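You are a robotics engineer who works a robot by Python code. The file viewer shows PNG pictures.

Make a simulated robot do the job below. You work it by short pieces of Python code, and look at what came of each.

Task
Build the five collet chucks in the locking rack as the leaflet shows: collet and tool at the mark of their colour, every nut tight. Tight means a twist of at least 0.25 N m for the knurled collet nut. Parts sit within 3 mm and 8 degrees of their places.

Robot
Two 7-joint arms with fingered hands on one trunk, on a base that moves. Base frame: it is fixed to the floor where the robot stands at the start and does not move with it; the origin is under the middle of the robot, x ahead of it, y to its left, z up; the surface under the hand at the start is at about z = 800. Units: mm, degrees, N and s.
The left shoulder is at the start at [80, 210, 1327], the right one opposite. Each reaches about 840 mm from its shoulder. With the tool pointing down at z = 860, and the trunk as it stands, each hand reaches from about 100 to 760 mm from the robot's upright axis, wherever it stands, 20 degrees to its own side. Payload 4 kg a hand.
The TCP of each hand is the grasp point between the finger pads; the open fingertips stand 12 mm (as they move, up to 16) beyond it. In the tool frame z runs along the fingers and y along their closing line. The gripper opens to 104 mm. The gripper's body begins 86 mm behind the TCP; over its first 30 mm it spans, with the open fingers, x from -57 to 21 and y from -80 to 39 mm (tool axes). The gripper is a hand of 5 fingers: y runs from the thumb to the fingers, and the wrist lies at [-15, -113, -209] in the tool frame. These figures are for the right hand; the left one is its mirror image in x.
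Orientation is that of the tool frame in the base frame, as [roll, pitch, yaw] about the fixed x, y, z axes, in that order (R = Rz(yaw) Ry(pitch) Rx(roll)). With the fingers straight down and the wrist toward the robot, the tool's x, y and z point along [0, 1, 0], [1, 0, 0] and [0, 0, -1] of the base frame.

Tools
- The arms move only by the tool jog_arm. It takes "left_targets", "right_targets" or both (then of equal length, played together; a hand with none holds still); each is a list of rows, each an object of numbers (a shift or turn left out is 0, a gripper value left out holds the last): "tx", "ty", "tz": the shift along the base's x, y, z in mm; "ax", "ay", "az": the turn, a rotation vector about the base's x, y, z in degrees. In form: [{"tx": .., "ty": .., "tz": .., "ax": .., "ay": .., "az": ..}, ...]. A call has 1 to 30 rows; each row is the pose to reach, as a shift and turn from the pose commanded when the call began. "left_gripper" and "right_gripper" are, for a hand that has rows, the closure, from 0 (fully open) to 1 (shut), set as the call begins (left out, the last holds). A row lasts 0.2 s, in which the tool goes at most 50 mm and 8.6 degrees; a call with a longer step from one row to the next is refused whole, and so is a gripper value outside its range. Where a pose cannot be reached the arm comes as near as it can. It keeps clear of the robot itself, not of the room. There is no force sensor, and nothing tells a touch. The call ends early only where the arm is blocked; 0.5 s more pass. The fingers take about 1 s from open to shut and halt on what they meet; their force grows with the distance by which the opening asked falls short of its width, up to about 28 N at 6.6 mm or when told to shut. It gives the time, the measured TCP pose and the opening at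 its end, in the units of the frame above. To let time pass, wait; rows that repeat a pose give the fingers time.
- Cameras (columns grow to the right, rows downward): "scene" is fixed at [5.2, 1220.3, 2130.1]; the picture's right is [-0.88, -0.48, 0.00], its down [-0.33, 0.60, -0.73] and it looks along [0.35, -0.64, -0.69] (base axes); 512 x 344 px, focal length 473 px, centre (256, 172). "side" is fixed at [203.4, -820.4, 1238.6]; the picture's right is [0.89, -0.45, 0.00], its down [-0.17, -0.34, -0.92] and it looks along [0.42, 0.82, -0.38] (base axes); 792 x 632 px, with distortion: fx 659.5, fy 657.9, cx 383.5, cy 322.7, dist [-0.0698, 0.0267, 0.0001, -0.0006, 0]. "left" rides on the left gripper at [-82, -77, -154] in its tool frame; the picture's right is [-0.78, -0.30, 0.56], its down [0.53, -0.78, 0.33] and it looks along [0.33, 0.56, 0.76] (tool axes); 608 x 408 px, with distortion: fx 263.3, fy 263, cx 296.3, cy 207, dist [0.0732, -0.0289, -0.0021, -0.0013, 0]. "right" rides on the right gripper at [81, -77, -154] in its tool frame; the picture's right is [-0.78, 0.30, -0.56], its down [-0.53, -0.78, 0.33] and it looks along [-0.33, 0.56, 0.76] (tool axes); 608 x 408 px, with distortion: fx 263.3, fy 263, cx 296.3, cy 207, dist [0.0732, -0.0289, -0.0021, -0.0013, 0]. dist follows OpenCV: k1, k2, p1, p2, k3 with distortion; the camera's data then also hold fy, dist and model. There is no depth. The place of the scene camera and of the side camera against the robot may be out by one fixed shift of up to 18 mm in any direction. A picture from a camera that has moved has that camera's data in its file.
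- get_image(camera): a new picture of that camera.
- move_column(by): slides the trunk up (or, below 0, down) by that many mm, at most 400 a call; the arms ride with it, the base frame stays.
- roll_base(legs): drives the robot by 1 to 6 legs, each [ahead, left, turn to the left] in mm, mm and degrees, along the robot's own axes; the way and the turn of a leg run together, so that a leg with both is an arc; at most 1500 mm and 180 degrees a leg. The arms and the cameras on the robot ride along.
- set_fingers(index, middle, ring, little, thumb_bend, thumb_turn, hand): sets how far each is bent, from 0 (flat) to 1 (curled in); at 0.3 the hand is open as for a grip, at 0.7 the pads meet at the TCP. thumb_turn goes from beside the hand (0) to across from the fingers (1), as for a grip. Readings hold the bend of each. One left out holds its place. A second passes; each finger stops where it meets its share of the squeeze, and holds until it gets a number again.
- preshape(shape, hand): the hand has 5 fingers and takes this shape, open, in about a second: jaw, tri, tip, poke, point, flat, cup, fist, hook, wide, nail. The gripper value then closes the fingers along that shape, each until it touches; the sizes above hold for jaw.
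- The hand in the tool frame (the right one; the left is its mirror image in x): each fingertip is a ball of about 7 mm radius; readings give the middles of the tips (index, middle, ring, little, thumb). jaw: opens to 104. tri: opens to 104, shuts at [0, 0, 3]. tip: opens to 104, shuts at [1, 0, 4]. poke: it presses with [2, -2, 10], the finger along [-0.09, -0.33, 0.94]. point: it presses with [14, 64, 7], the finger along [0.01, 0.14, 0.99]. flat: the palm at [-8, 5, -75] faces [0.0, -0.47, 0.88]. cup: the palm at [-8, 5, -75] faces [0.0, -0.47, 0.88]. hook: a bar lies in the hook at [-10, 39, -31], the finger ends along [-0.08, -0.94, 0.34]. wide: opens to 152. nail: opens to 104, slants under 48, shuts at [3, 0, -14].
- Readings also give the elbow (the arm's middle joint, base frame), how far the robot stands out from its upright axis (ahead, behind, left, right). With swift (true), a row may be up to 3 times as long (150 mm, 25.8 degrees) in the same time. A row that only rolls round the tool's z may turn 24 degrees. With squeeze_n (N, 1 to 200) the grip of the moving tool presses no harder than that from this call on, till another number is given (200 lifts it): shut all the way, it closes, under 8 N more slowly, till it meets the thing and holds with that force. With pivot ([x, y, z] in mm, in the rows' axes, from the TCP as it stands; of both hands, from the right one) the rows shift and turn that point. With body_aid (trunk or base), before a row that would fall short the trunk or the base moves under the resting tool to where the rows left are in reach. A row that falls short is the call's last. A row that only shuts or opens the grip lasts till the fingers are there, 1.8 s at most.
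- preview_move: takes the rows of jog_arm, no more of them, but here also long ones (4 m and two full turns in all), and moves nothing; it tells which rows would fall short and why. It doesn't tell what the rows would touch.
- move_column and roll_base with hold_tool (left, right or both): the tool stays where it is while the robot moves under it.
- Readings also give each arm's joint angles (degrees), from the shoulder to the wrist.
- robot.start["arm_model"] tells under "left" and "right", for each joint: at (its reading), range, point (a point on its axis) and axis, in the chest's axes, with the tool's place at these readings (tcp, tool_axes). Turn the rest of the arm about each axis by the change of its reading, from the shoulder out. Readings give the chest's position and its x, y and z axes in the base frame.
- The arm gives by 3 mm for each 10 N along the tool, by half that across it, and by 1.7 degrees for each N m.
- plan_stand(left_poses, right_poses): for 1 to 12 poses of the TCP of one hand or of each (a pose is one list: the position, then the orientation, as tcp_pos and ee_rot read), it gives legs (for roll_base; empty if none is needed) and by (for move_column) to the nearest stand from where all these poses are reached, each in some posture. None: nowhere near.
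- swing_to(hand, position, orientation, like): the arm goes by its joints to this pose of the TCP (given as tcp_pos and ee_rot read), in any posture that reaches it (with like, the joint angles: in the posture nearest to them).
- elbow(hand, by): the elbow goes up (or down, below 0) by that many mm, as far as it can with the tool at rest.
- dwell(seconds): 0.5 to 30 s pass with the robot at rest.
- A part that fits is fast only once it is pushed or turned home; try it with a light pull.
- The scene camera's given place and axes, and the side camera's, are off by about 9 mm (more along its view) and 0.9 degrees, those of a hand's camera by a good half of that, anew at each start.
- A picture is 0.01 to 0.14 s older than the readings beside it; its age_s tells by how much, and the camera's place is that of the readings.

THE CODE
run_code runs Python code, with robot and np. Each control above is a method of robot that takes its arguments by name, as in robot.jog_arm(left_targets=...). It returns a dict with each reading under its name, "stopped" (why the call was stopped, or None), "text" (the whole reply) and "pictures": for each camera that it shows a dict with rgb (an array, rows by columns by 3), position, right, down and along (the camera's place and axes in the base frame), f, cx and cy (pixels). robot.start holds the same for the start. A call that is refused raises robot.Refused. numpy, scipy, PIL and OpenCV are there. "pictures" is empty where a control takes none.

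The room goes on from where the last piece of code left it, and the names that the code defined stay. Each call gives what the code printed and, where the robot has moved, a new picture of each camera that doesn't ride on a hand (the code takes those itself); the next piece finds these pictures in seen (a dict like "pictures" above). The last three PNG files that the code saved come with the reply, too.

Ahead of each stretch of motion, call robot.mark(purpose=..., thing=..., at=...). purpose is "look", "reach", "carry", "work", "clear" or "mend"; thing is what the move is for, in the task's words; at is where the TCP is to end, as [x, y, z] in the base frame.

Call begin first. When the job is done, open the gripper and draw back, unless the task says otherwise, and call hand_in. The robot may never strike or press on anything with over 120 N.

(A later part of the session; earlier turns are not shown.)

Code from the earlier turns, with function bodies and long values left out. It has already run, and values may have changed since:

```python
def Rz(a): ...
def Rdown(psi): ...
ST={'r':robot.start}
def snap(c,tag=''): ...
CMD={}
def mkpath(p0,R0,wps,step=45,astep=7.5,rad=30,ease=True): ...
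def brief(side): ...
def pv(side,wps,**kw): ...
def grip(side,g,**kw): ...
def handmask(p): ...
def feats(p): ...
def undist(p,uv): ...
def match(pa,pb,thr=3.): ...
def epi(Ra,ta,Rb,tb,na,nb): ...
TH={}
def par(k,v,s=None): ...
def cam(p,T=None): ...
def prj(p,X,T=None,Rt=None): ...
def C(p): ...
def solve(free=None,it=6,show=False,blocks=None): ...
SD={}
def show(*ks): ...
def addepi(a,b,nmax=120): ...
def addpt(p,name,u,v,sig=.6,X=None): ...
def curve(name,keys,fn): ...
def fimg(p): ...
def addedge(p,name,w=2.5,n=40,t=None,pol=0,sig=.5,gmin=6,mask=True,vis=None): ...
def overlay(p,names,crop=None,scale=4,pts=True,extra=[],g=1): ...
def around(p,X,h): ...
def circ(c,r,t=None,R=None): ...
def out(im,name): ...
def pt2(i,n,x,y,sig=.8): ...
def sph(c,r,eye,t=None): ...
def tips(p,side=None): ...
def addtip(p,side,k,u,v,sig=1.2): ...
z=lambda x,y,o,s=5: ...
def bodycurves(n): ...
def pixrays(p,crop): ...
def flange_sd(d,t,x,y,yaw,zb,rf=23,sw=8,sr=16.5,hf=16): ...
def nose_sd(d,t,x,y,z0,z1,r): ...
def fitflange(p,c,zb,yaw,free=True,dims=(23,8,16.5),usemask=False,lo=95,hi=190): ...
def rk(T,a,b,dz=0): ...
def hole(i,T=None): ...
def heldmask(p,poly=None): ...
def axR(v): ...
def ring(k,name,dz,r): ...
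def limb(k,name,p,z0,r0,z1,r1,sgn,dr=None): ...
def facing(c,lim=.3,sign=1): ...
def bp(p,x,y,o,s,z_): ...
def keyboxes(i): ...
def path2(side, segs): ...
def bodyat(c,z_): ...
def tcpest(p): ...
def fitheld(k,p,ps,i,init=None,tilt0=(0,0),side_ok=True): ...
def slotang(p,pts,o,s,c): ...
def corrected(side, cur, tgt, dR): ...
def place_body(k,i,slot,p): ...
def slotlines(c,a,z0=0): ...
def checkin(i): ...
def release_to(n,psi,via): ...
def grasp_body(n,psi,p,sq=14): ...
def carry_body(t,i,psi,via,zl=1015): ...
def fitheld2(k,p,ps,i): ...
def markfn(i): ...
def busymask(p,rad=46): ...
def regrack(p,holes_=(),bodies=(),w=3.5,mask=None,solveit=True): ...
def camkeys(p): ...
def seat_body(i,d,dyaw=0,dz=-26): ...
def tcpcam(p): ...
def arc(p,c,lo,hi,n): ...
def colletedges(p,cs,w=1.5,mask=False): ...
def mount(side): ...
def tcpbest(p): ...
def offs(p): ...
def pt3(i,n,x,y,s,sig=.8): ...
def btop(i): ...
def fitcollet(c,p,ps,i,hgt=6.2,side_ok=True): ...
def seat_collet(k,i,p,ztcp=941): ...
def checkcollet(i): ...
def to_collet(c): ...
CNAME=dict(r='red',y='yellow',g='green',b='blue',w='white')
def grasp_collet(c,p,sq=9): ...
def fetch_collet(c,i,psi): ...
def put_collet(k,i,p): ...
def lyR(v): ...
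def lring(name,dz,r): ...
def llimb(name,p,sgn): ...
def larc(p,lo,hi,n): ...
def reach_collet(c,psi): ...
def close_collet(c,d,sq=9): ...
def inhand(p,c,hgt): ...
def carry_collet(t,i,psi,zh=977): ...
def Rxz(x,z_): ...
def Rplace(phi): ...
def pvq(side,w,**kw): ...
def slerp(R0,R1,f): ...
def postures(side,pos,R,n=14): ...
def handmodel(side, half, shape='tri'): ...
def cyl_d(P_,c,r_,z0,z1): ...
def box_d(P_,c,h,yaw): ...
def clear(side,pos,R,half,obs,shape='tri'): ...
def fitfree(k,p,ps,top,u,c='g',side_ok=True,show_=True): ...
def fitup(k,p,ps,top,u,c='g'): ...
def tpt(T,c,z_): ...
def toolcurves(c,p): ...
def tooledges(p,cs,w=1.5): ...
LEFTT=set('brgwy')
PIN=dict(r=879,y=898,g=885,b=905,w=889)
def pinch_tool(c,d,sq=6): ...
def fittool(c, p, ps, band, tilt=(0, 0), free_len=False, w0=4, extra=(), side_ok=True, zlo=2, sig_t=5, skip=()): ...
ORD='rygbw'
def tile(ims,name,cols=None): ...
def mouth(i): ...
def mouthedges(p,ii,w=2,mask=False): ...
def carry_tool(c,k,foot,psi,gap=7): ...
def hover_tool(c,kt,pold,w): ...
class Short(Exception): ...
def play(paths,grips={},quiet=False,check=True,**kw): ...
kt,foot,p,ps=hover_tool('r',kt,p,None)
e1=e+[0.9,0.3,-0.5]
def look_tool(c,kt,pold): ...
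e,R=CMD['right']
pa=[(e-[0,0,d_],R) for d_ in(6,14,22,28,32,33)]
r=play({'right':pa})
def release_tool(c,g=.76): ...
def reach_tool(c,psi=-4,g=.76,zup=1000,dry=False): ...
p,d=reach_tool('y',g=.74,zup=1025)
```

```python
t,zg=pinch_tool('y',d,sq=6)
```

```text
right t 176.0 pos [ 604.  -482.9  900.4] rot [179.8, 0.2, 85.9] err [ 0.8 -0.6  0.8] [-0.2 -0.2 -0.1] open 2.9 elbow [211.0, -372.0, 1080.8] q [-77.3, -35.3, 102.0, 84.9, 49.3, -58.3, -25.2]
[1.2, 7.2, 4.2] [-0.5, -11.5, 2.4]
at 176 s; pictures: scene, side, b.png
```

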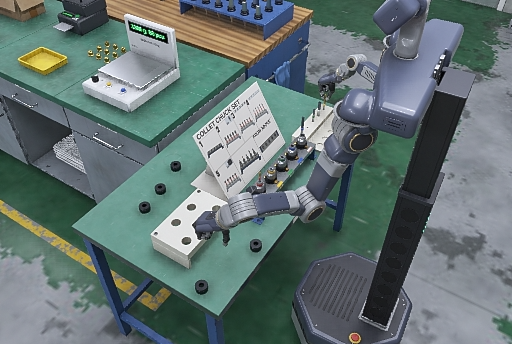

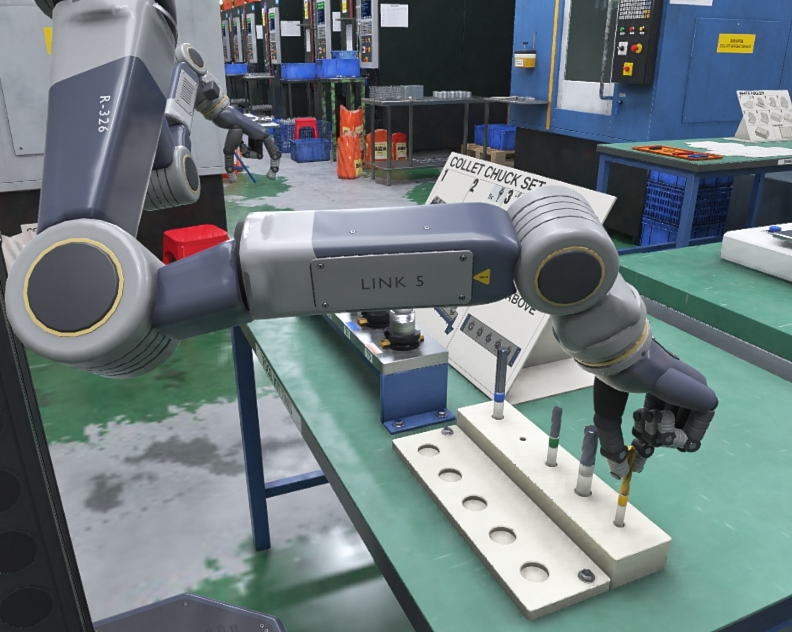

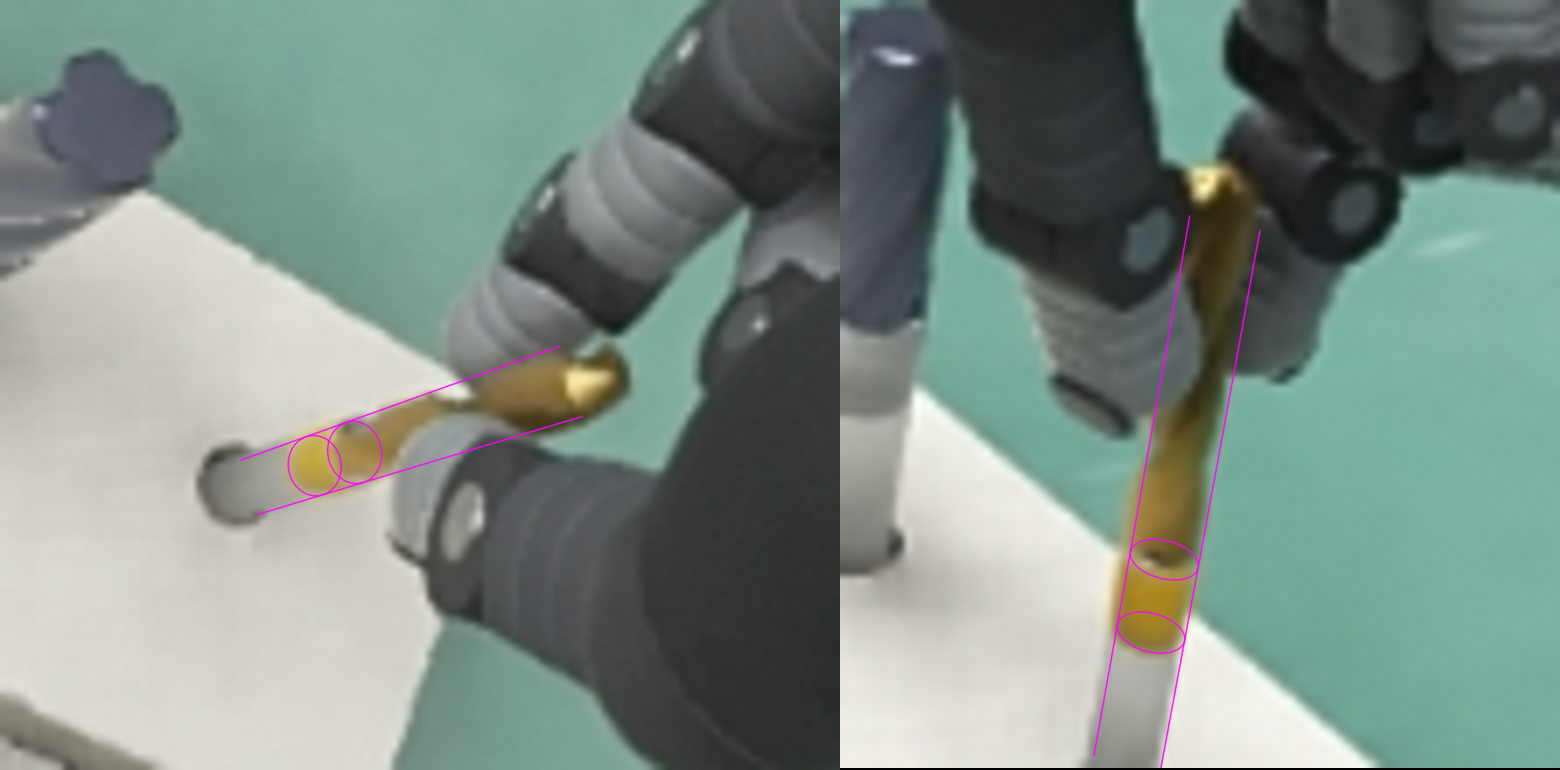

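```python
def lift_tool(c,t,h=48):
    i=ORD.index(c)
    robot.mark(purpose='carry',thing=CNAME[c]+' tool',at=[float(x) for x in mouth(i)+[0,0,PIN[c]-856+14]])
    R=CMD['right'][1]
    r=play({'right':[(t+[0,0,d_],R) for d_ in(5,14,26,38,h)]});print(r['right_fingertips'][0],r['right_fingertips'][4])
    p=snap('right',c+' lifted');ps=snap('side')
    tc,Rc=tcpcam(p)
    kt,foot=fittool(c,p,ps,tc+Rc@[1,-1.8,PIN[c]-856+3],(0,0))
    return kt,foot,p,ps
kt,foot,p,ps=lift_tool('y',t)
```

```text
right t 177.5 pos [ 603.1 -482.4  947.2] rot [179.8, 0.2, 85.9] err [-0.1 -0.1 -0.4] [-0.2 -0.2 -0.1] open 2.9 elbow [214.5, -386.8, 1090.6] q [-78.5, -38.9, 105.1, 90.8, 50.3, -64.8, -20.5]
[1.2, 7.2, 4.2] [-0.5, -11.5, 2.4]
band [ 599.3 -482.7  904.9    1.     2. ] foot [ 597.5 -481.8  854.5] len [50.4] | in tool band [-0.  -2.7 42.6] foot [ 0.9 -4.6 93. ] tcp [ 602.3 -482.6  947.4] offs [-0.9 -0.3 -0.2]
at 177 s; pictures: scene, side, a.png
```

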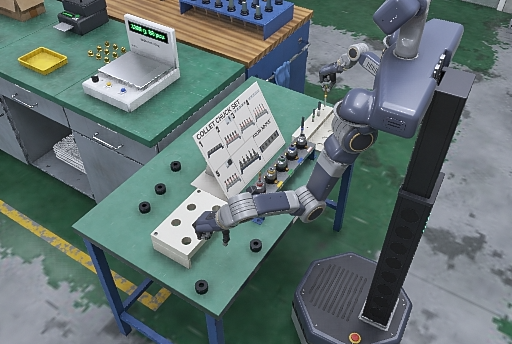

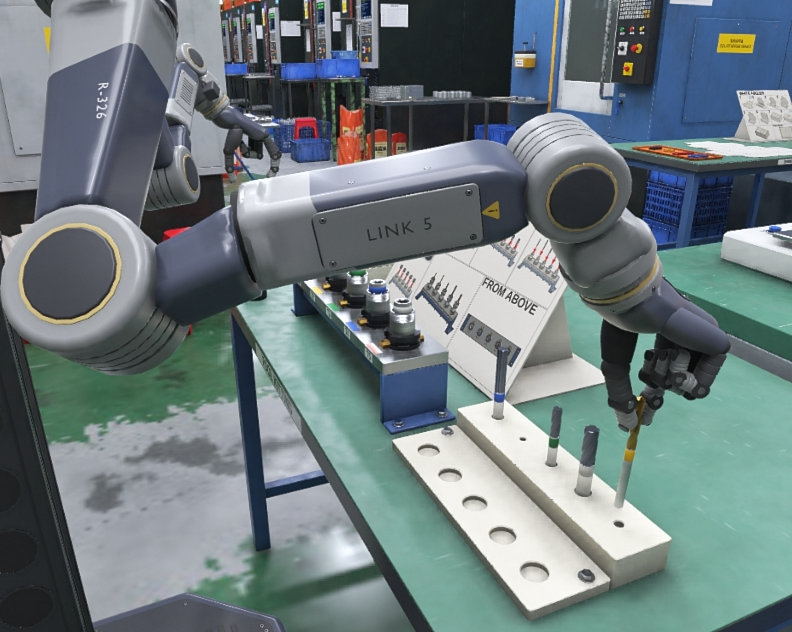

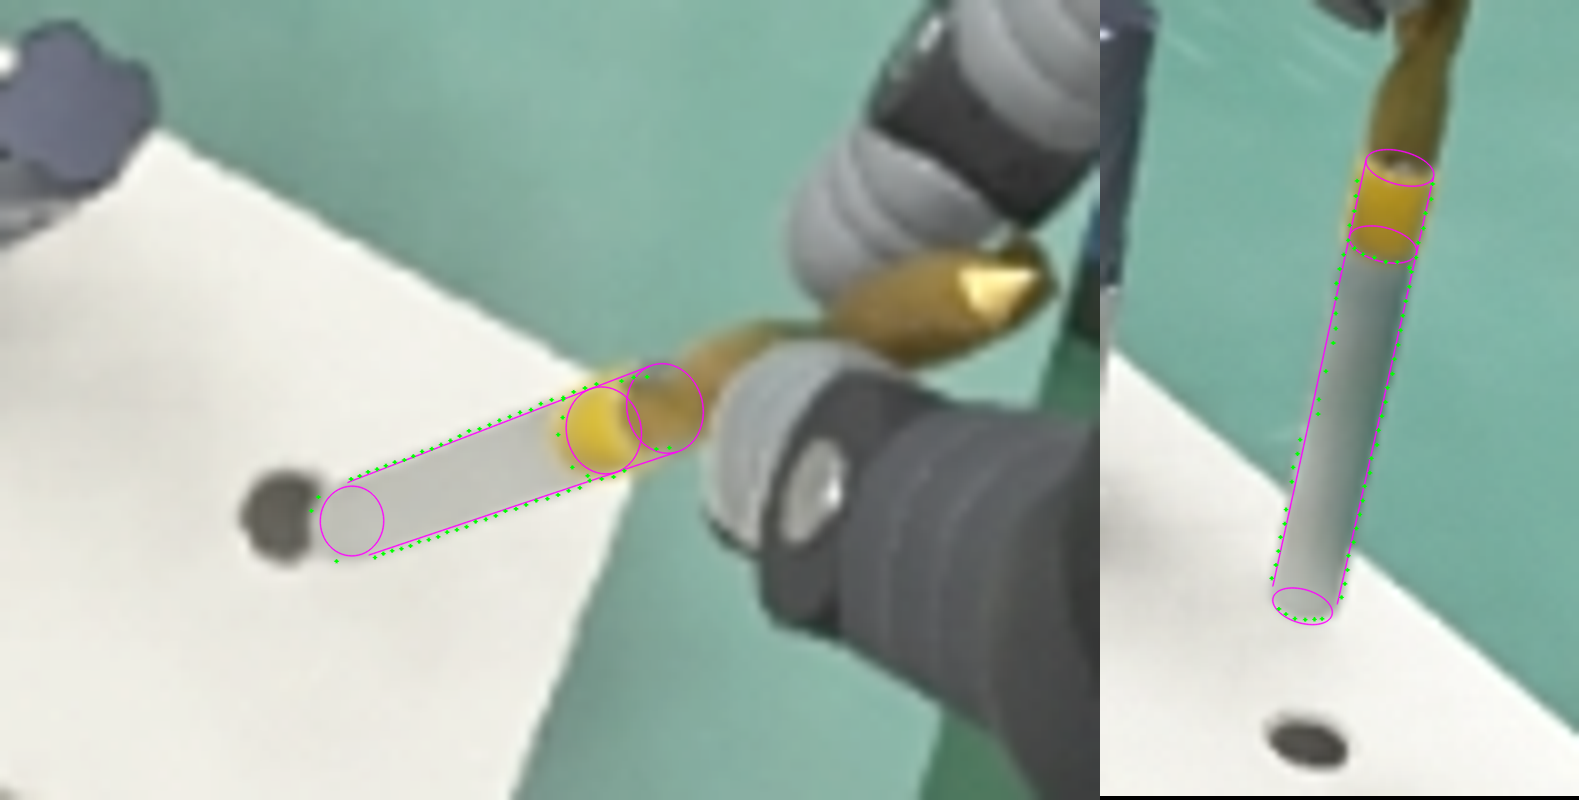

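```python
def carry_tool(c,k,foot,psi,gap=6):
    i=ORD.index(c); e,R=CMD['right']; dR=Rz(psi+4)@axR(TH[k]).T
    e2,R2=corrected('right',foot,mouth(i)+[0,0,gap],dR); zc=e2[2]+12
    w=[([e[0]-18,e[1]+3,zc-25],None)]
    if i<=3: w+=[([552,-190,zc],slerp(R,R2,.5)),([e2[0],e2[1]-12,zc],R2),(e2,R2)]
    else: w+=[([e2[0]+5,e2[1]-70,zc],slerp(R,R2,.7)),([e2[0],e2[1]-12,zc],R2),(e2,R2)]
    print(pvq('right',w+[(e2-[0,0,48],R2)]))
    return w
w=carry_tool('y',kt,foot,6);print([np.round(x[0]) for x in w])
kt,foot,p,ps=hover_tool('y',kt,p,w)
```

```text
right hand would fall short: row 10 (row 10: joint 1 at its end (1 is at the shoulder); short by 25.0 mm and 0.0 degrees; another posture of the arm reaches the last pose; with body_aid the robot looks for a place from which the rows are in reach)
[array([ 585., -479., 1030.]), array([ 552., -190., 1055.]), array([ 576.,   81., 1055.]), array([ 576.,   93., 1043.])]
right t 183.0 pos [ 577.3   93.5 1044.3] rot [177.8, 1.1, 96.0] err [0.9 0.1 1.1] [-0.2 -0.2  0. ] open 2.9 elbow [247.2, -54.4, 1068.4] q [-91.6, 33.9, 47.0, 102.7, -46.7, -87.9, 21.5]
[1.2, 7.2, 4.2] [-0.5, -11.5, 2.4]
113 114
reg 113 [20, 20, 6, 20, 26, 10, 5] [0.74, -0.14, 0.51, -0.04, -0.03, 0.04] [0.31, 0.3, 0.3, 0.05, 0.06, 0.03]
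band [ 575.3   92.  1000.3   -1.     0.9] foot [574.5  91.1 949.9] len [50.4] | in tool band [ 0.2 -3.5 44.7] foot [ 0.4 -6.3 95. ] tcp [ 577.1   93.  1044.8] offs [ 0.7 -0.3  1.6]
mouth [574.2  91.8 944. ] foot-mouth [ 0.3 -0.7  5.9]
at 183 s; pictures: scene, side, a.png
```

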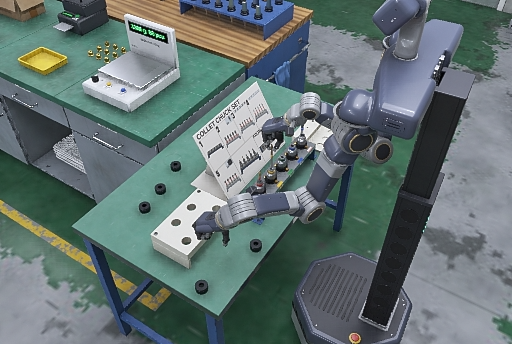

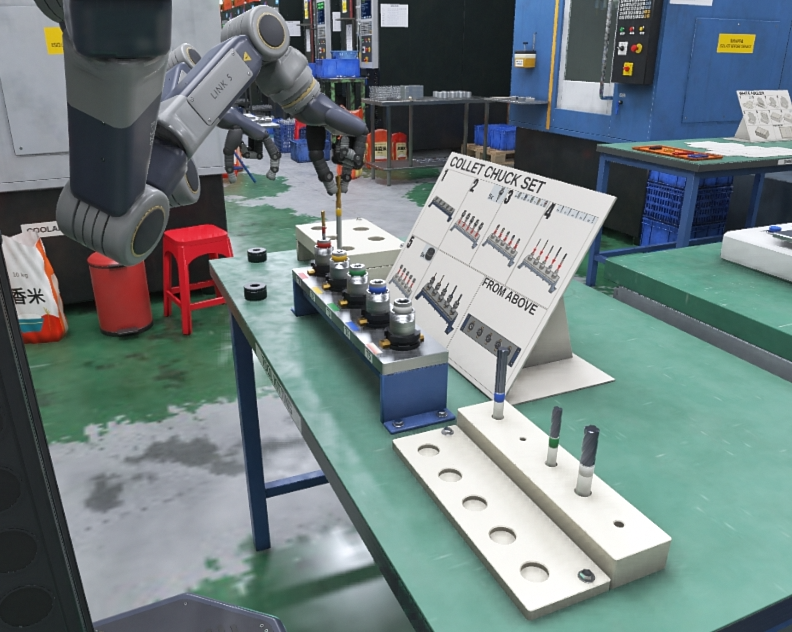

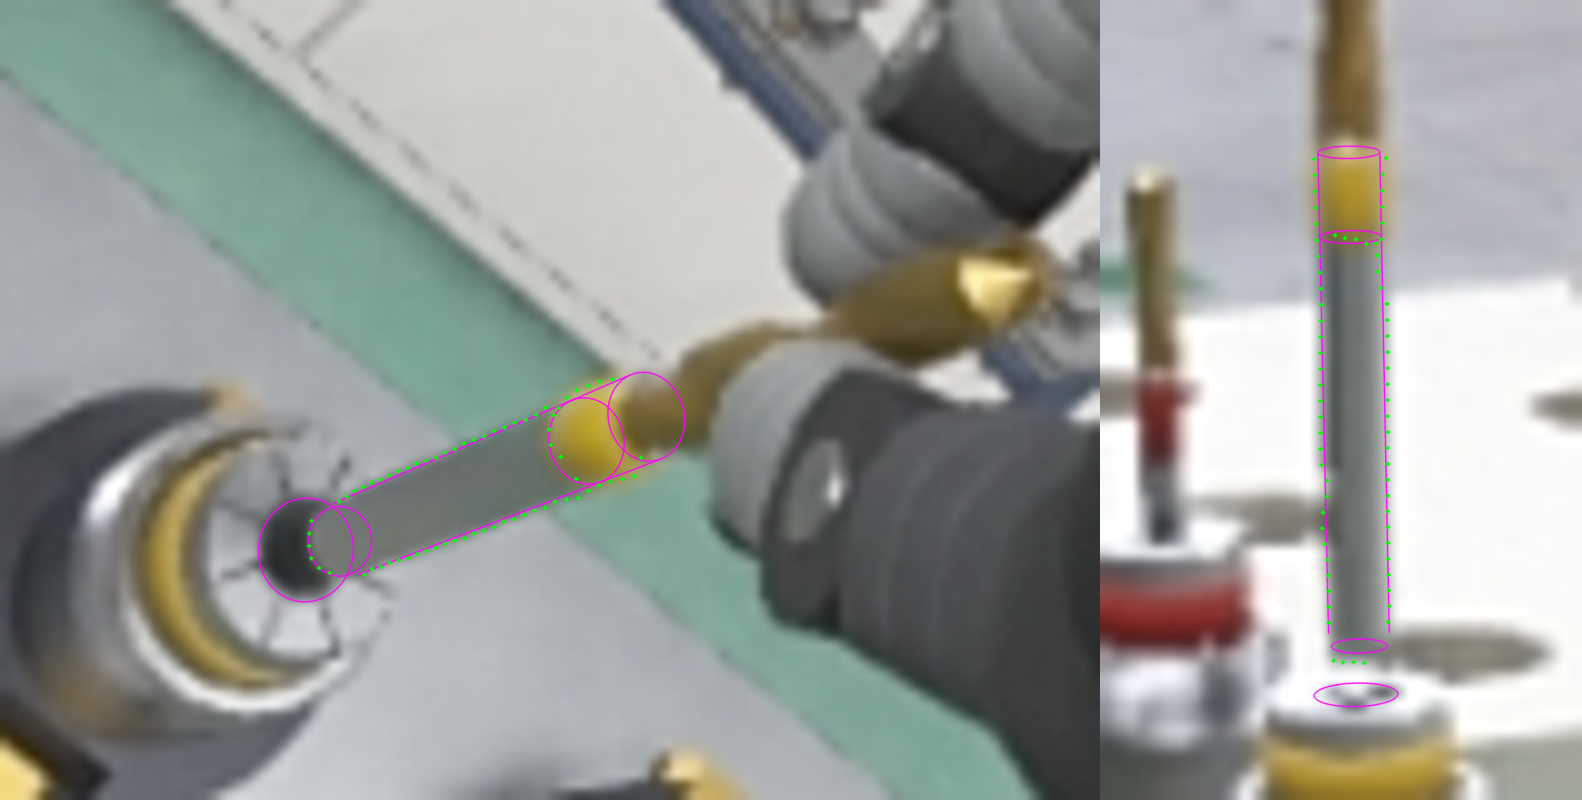

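```python
def enter_tool(c,kt,foot,p,bias=(.5,-.2),ftilt=.6,depth=10):
    i=ORD.index(c); gap=foot[2]-mouth(i)[2]
    dR=slerp(np.eye(3),axR(TH[kt]).T,ftilt)
    e1,R=corrected('right',foot,mouth(i)+[*bias,min(gap,3.5)],dR)
    g=min(gap,3.5)
    pa=[(e1,R)]+[(e1-[0,0,g+d_],R) for d_ in(-1.5,1,5,depth)]
    r=play({'right':pa});print(r['right_fingertips'][0],r['right_fingertips'][4])
    return look_tool(c,kt,p)
p2,ps2=enter_tool('y',kt,foot,p)
```

```text
right t 184.3 pos [ 575.7   93.2 1030. ] rot [177.3, 0.6, 96.0] err [0.  0.3 2.6] [-0.2 -0.1  0. ] open 2.9 elbow [250.4, -74.5, 1059.7] q [-91.7, 30.1, 45.8, 102.5, -44.2, -86.5, 25.2]
[1.2, 7.2, 4.2] [-0.5, -11.5, 2.4]
reg 115 [20, 20, 0, 20, 24, 10, 3] [1.01, 0.08, 0.17, 0.02, -0.03, 0.04] [0.3, 0.29, 0.3, 0.05, 0.06, 0.03]
band if not slipped [573.2  93.2 985.2] foot [572.8  92.9 934.8]
at 184 s; pictures: scene, side, a.png
```

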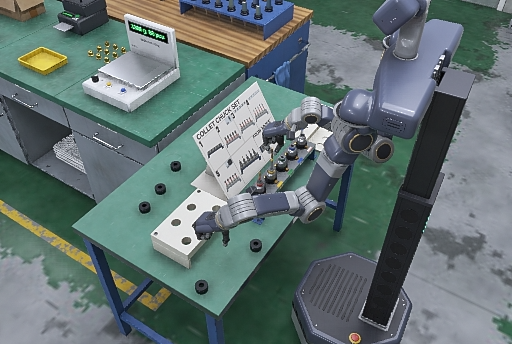

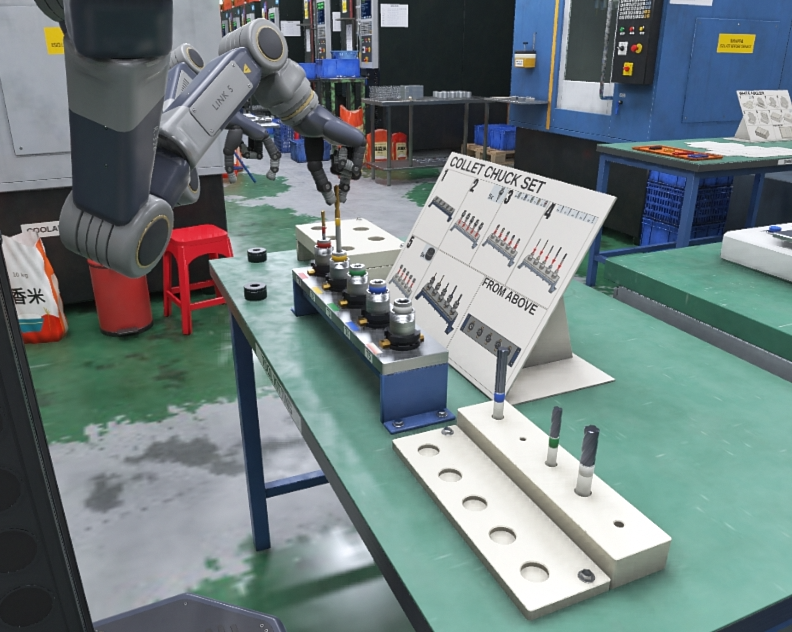

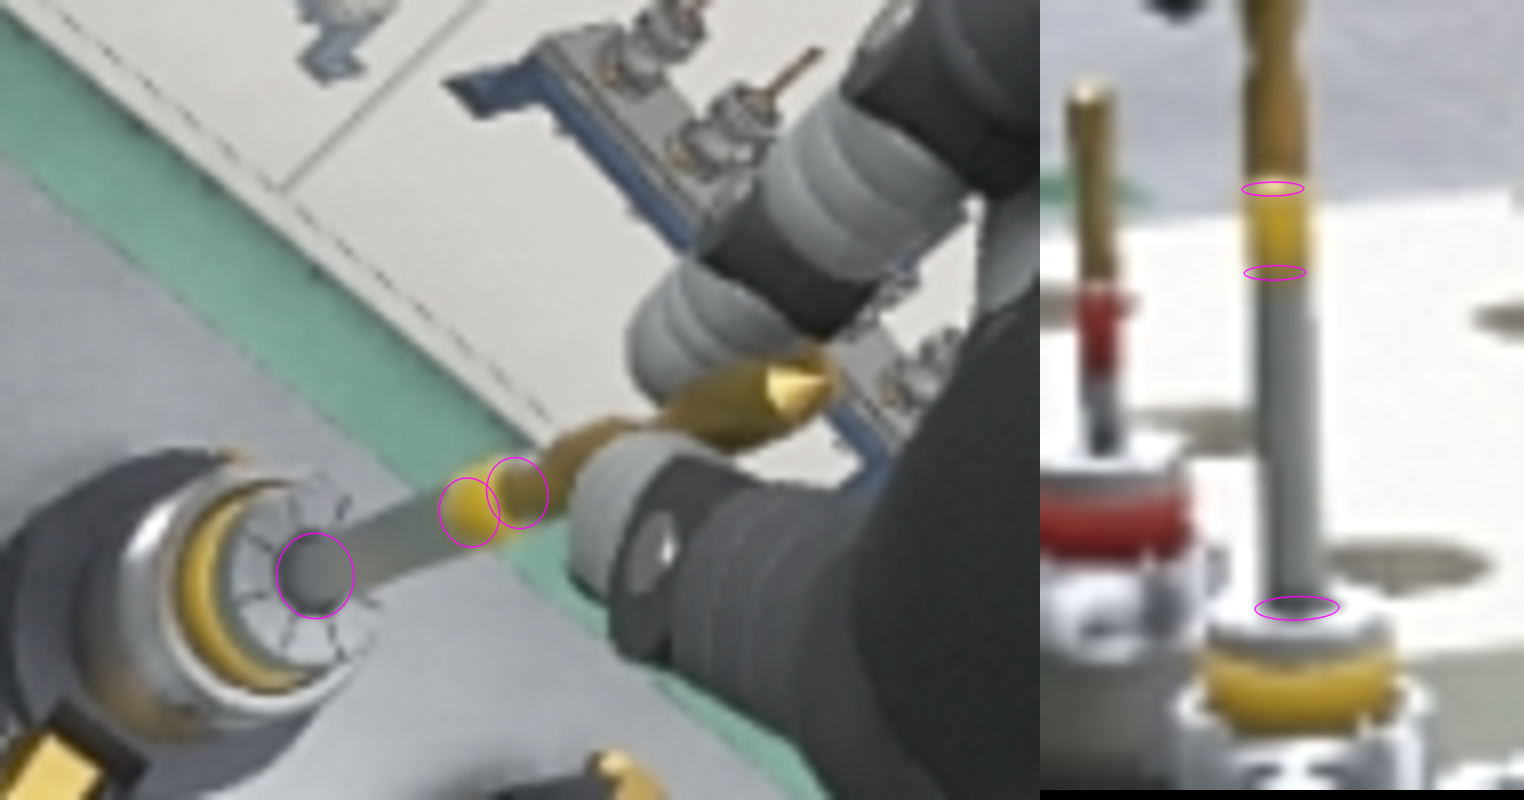

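```python
def seat_tool(c,kt,p,p2,extra=1.5):
    i=ORD.index(c)
    tc0,Rc0=tcpcam(p); v=TH[kt]; bt=Rc0.T@(v[:3]-tc0); tc,Rc=tcpcam(p2); b=tc+Rc@bt
    dz=b[2]-954.2+extra; dxy=np.r_[(mouth(i)-b)[:2]*.6,0]
    e,R=CMD['right']
    pa=[(e+dxy*min(1,f*2)-[0,0,dz*f],R) for f in(.2,.45,.7,.87,.97,1)]
    r=play({'right':pa});print(r['right_fingertips'][0],r['right_fingertips'][4])
    return look_tool(c,kt,p)
p3,ps3=seat_tool('y',kt,p,p2)
TOP=dict(b=922,g=900,w=905,y=915,r=892)
for c in 'gbw':
    obs={x:(lambda W,x=x:cyl_d(W,TH['t'+x][:2],TH['t'+x][4],800,TOP[x])) for x in 'gbw'}
    R1=Rdown(-4);tg=tpt(TH,c,PIN[c])-R1@[.2,-.5,3.5]
    try: print(c,clear('right',tg,R1,22,obs,'tip'))
    except Exception as ex: print(ex)
```

```text
right t 185.8 pos [576.3  92.4 997.6] rot [177.2, 0.6, 96.0] err [-0.   0.4  2.7] [-0.2 -0.2  0. ] open 2.9 elbow [249.3, -93.9, 1050.0] q [-92.7, 25.4, 46.8, 100.4, -41.6, -82.6, 29.4]
[1.2, 7.2, 4.2] [-0.5, -11.5, 2.4]
reg 117 [20, 20, 0, 17, 24, 10, 4] [0.21, 0.15, 0.06, -0.0, -0.0, 0.0] [0.27, 0.26, 0.28, 0.05, 0.06, 0.03]
band if not slipped [574.   91.4 953.8] foot [573.7  91.3 903.4]
g {'g': (10.0, 12), 'b': (86.0, 2), 'w': (18.0, 11)}
b {'g': (66.0, 11), 'b': (9.0, 12), 'w': (105.0, 11)}
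w {'g': (43.0, 0), 'b': (135.0, 2), 'w': (8.0, 0)}
at 186 s; pictures: scene, side, a.png
```

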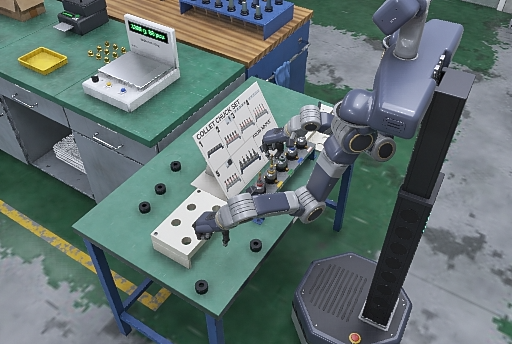

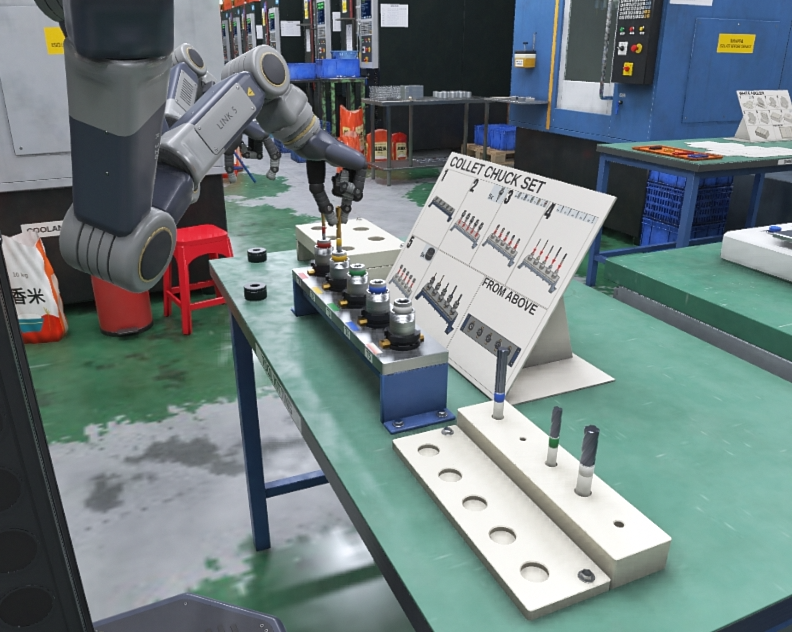

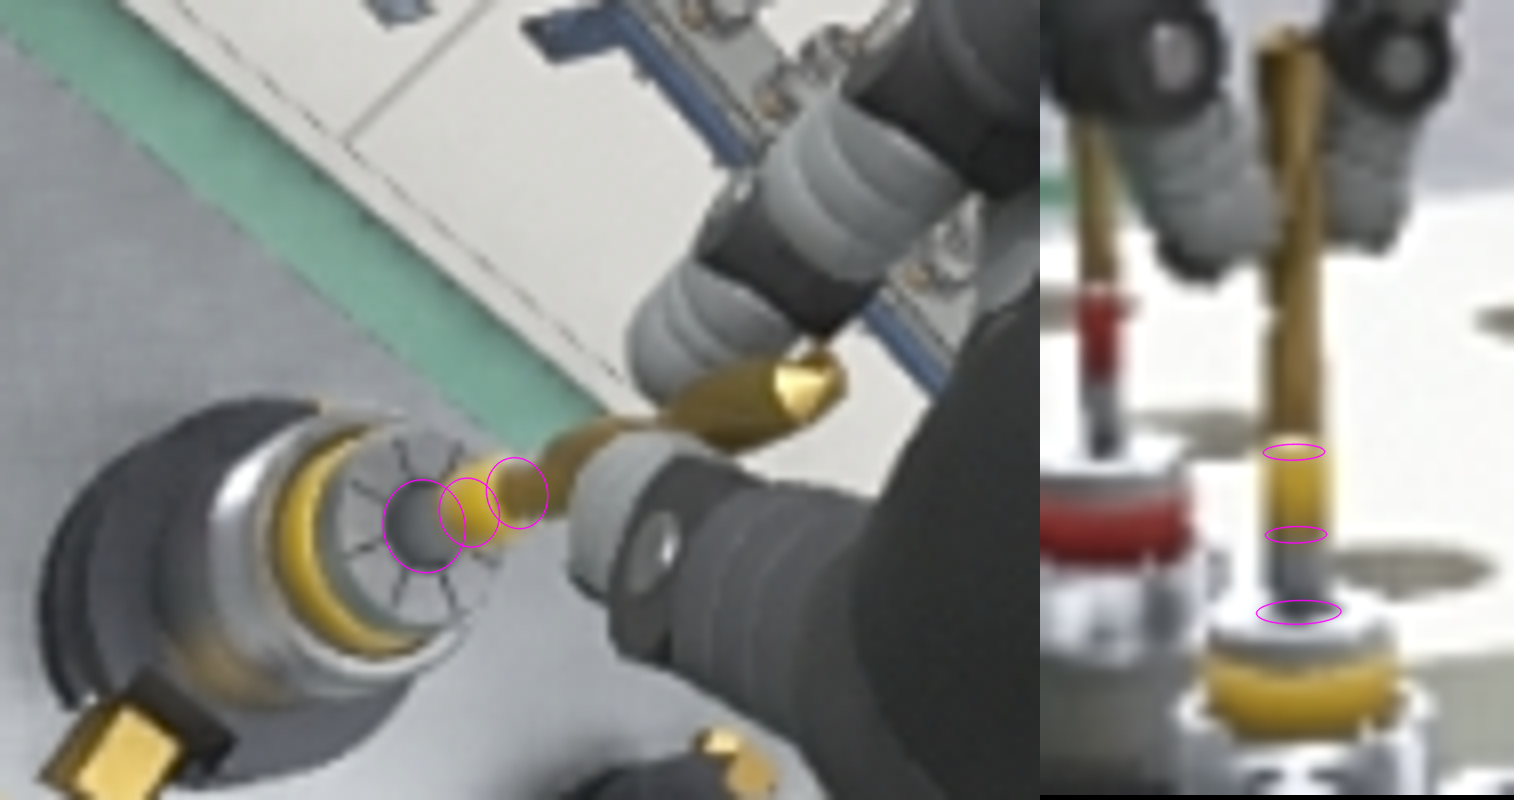

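```python
print(reach_tool('g',zup=1042,dry=True))
release_tool('y',g=.74)
p,d=reach_tool('g',g=.72,zup=1042)
```

```text
every row is in reach
right t 187.7 pos [576.8  91.9 997.7] rot [177.3, 0.6, 96.0] err [ 0.5 -0.1  2.1] [-0.2 -0.1  0. ] open 26.7 elbow [249.3, -93.9, 1050.0] q [-92.6, 25.5, 46.8, 100.4, -41.5, -82.6, 29.3]
[-0.2, 21.1, 5.0] [-0.2, -21.4, 3.3]
right t 191.6 pos [ 609.1 -380.2  887.6] rot [179.9, 0.1, 86.1] err [-1.2 -0.5  1.1] [-0.1 -0.1  0.1] open 30.8 elbow [230.4, -258.9, 1032.1] q [-70.9, -11.9, 99.4, 96.8, 26.9, -64.5, -25.2]
[[0.1, 21.2, 4.3], [-9.1, -4.3, -47.4], [-25.3, -7.2, -54.8], [-37.0, -7.7, -62.7], [-0.5, -22.9, 3.3]]
119 [-0.2 -0.2  0.4 -0.   0.  -0. ] [0.2 0.2 0.3 0.1 0.1 0.1] cam [ 609.2 -380.1  888.1] to go [0.2 1.  0.5] in tool [ 1.   0.1 -0.5]
at 192 s; pictures: scene, side, a.png
```

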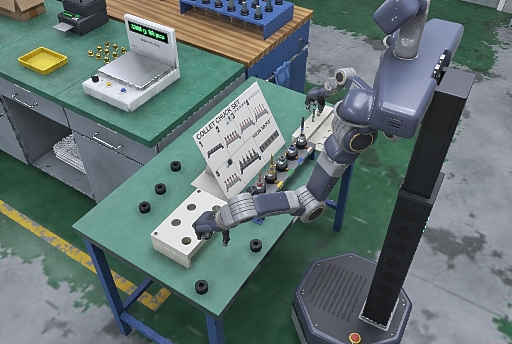

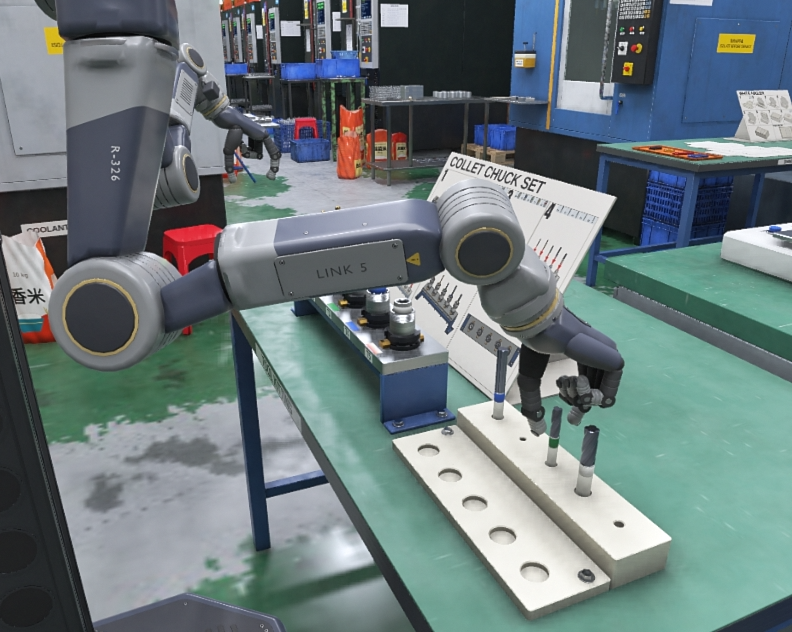

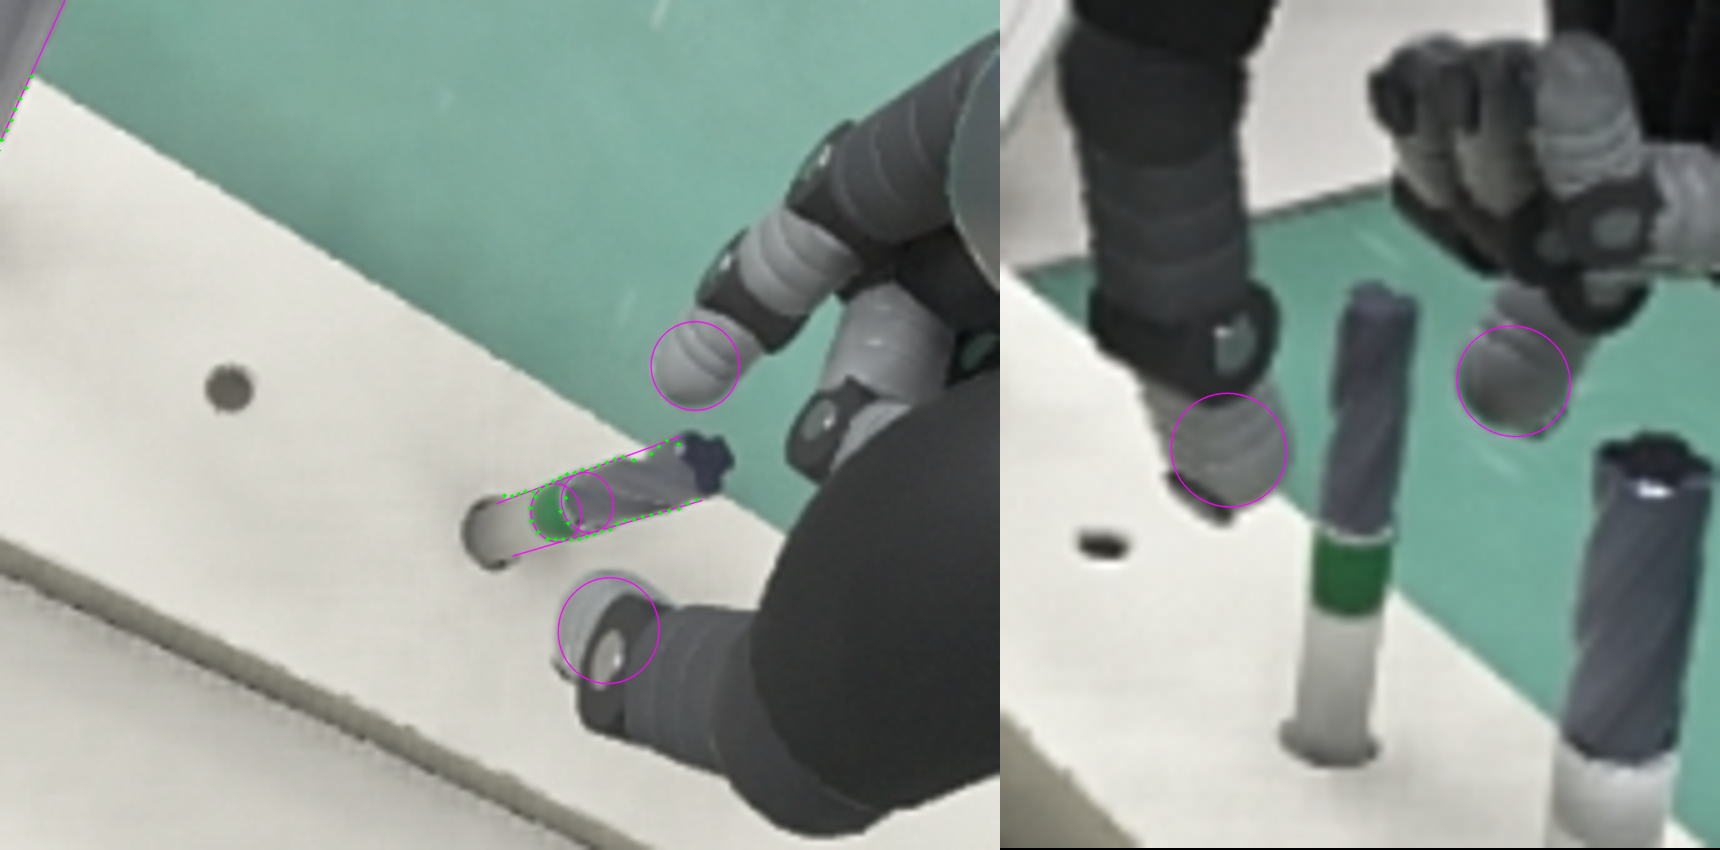

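```python
t,zg=pinch_tool('g',d,sq=6)
def pinch_ok(c):
    T=np.array(ST['r']['right_fingertips']); gap=np.linalg.norm(T[0]-T[4]); print('gap',gap,'exp',2*TH['t'+c][4]+11.3)
    return abs(gap-(2*TH['t'+c][4]+11.3))<2 and abs(T[0,0]-T[4,0])<3.5
if pinch_ok('g'): kt,foot,p,ps=lift_tool('g',t)
```

```text
right t 193.9 pos [ 610.3 -379.9  886.4] rot [179.9, 0.1, 86.1] err [-0.2 -1.2 -0.3] [-0.1 -0.1  0.1] open 7.5 elbow [228.7, -257.1, 1035.1] q [-70.6, -11.5, 99.1, 97.0, 26.5, -64.6, -25.2]
[1.1, 10.7, 4.1] [-0.1, -9.9, 3.6]
gap 20.64097865896867 exp 20.79192322899557
right t 195.5 pos [ 609.9 -377.6  936. ] rot [179.9, 0.1, 86.1] err [-0.6  1.1  1.3] [-0.1 -0.1  0.1] open 7.4 elbow [228.6, -291.1, 1041.0] q [-76.7, -18.0, 102.3, 103.8, 28.9, -71.3, -16.9]
[1.1, 10.7, 4.1] [-0.1, -9.9, 3.6]
band [ 608.7 -377.3  904.4    0.6    3.3] foot [ 605.8 -376.7  854.1] len [50.4] | in tool band [ 1.  -0.9 30.7] foot [ 1.4 -3.8 81. ] tcp [ 609.6 -378.   935.4] offs [-0.9  0.7  0.7]
at 195 s; pictures: scene, side, b.png, a.png
```

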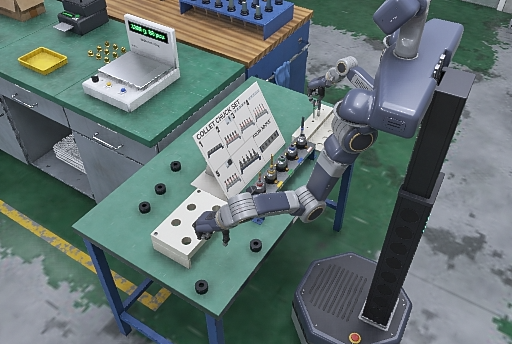

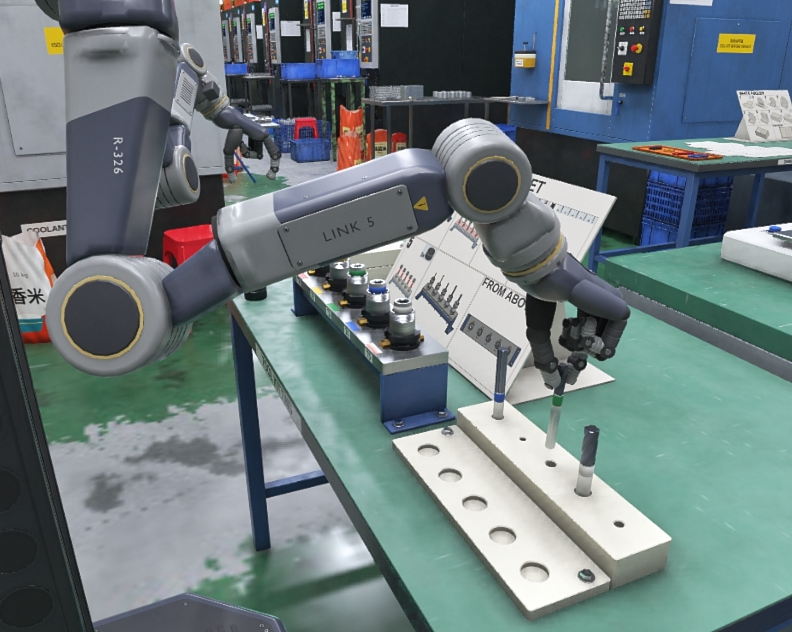

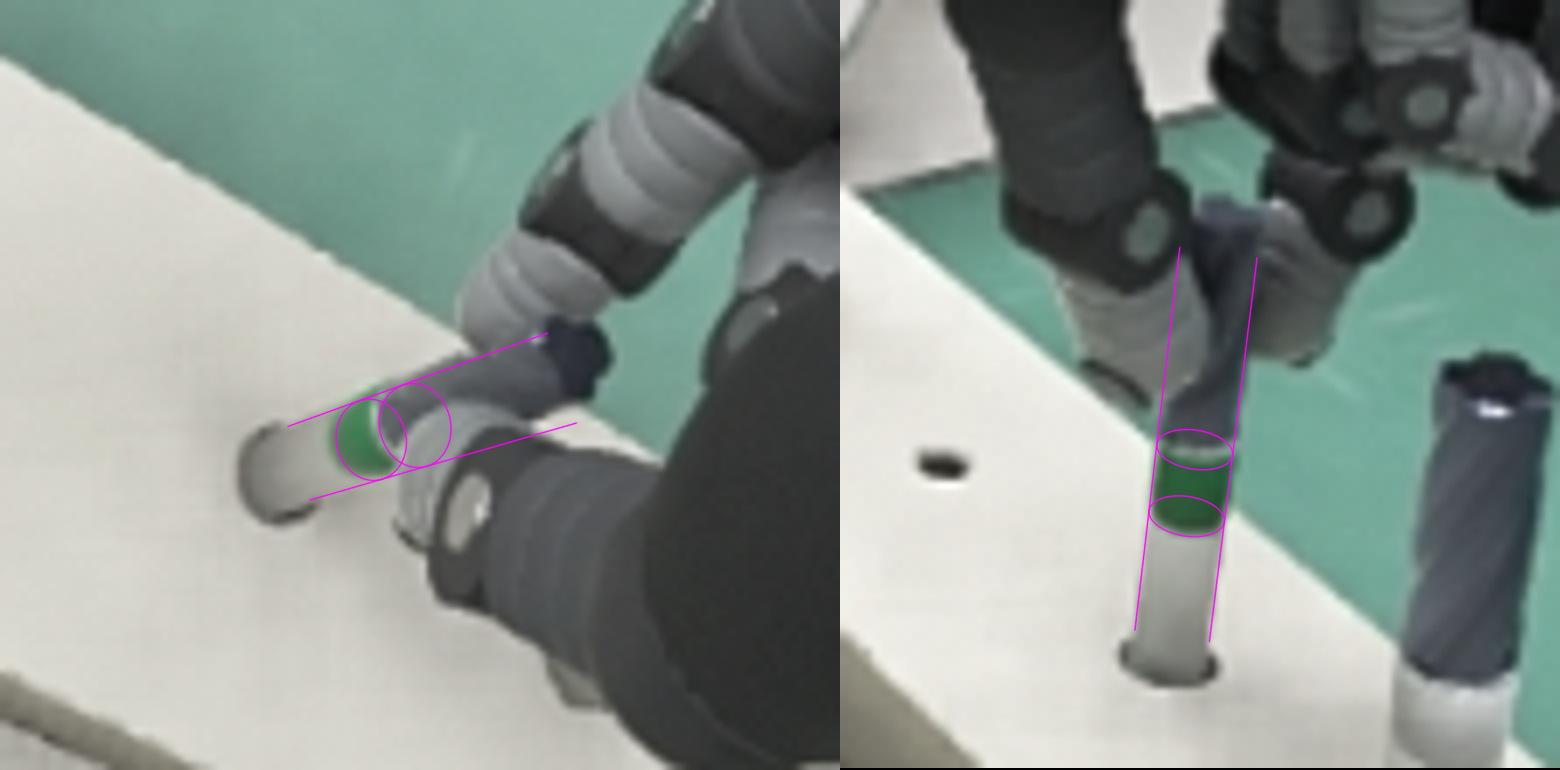

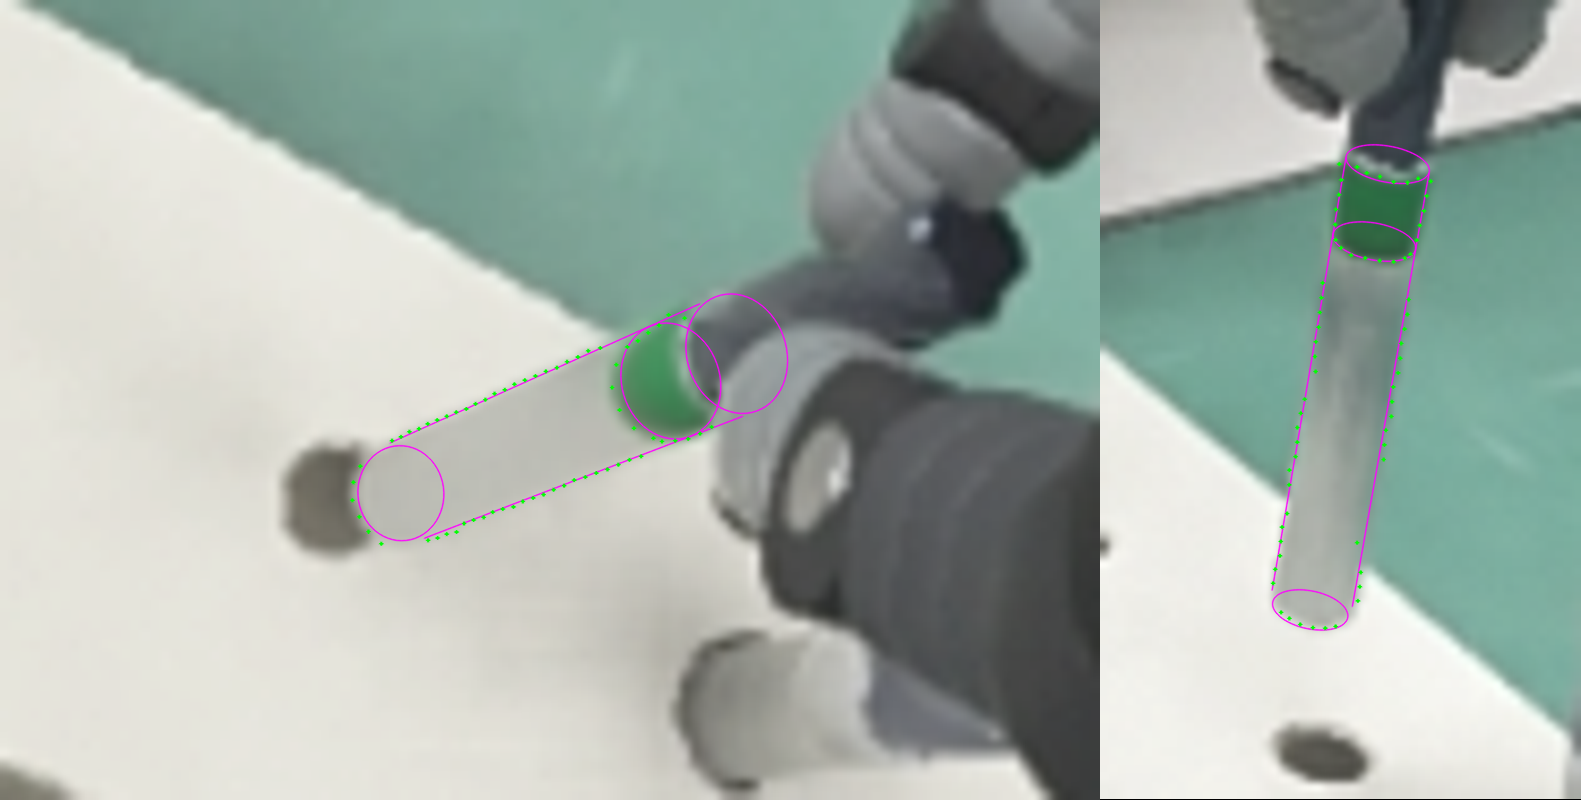

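```python
w=carry_tool('g',kt,foot,2);print([np.round(x[0]) for x in w])
kt,foot,p,ps=hover_tool('g',kt,p,w)
```

```text
every row is in reach
[array([ 592., -376., 1018.]), array([ 552., -190., 1043.]), array([ 569.,    1., 1043.]), array([ 569.,   13., 1031.])]
right t 199.1 pos [ 568.5   12.7 1032.6] rot [176.7, 0.3, 92.0] err [-0.5 -0.4  1.9] [0.1 0.  0. ] open 7.1 elbow [251.7, -128.9, 1036.4] q [-90.2, 18.1, 46.7, 116.1, -37.3, -92.0, 25.3]
[1.1, 10.7, 4.1] [-0.1, -9.9, 3.6]
125 126
reg 125 [20, 20, 20, 0, 33, 8, 6] [-0.26, -0.19, 0.32, 0.04, -0.0, -0.02] [0.3, 0.3, 0.25, 0.05, 0.06, 0.03]
band [568.8  13.6 999.7   0.1  -0.4] foot [569.1  13.7 949.3] len [50.4] | in tool band [ 0.2 -0.9 32.9] foot [ 0.6 -3.4 83.3] tcp [ 568.    13.3 1032.6] offs [-1.   0.2  1.8]
mouth [568.8  14.2 944. ] foot-mouth [ 0.4 -0.5  5.2]
at 199 s; pictures: scene, side, a.png
```

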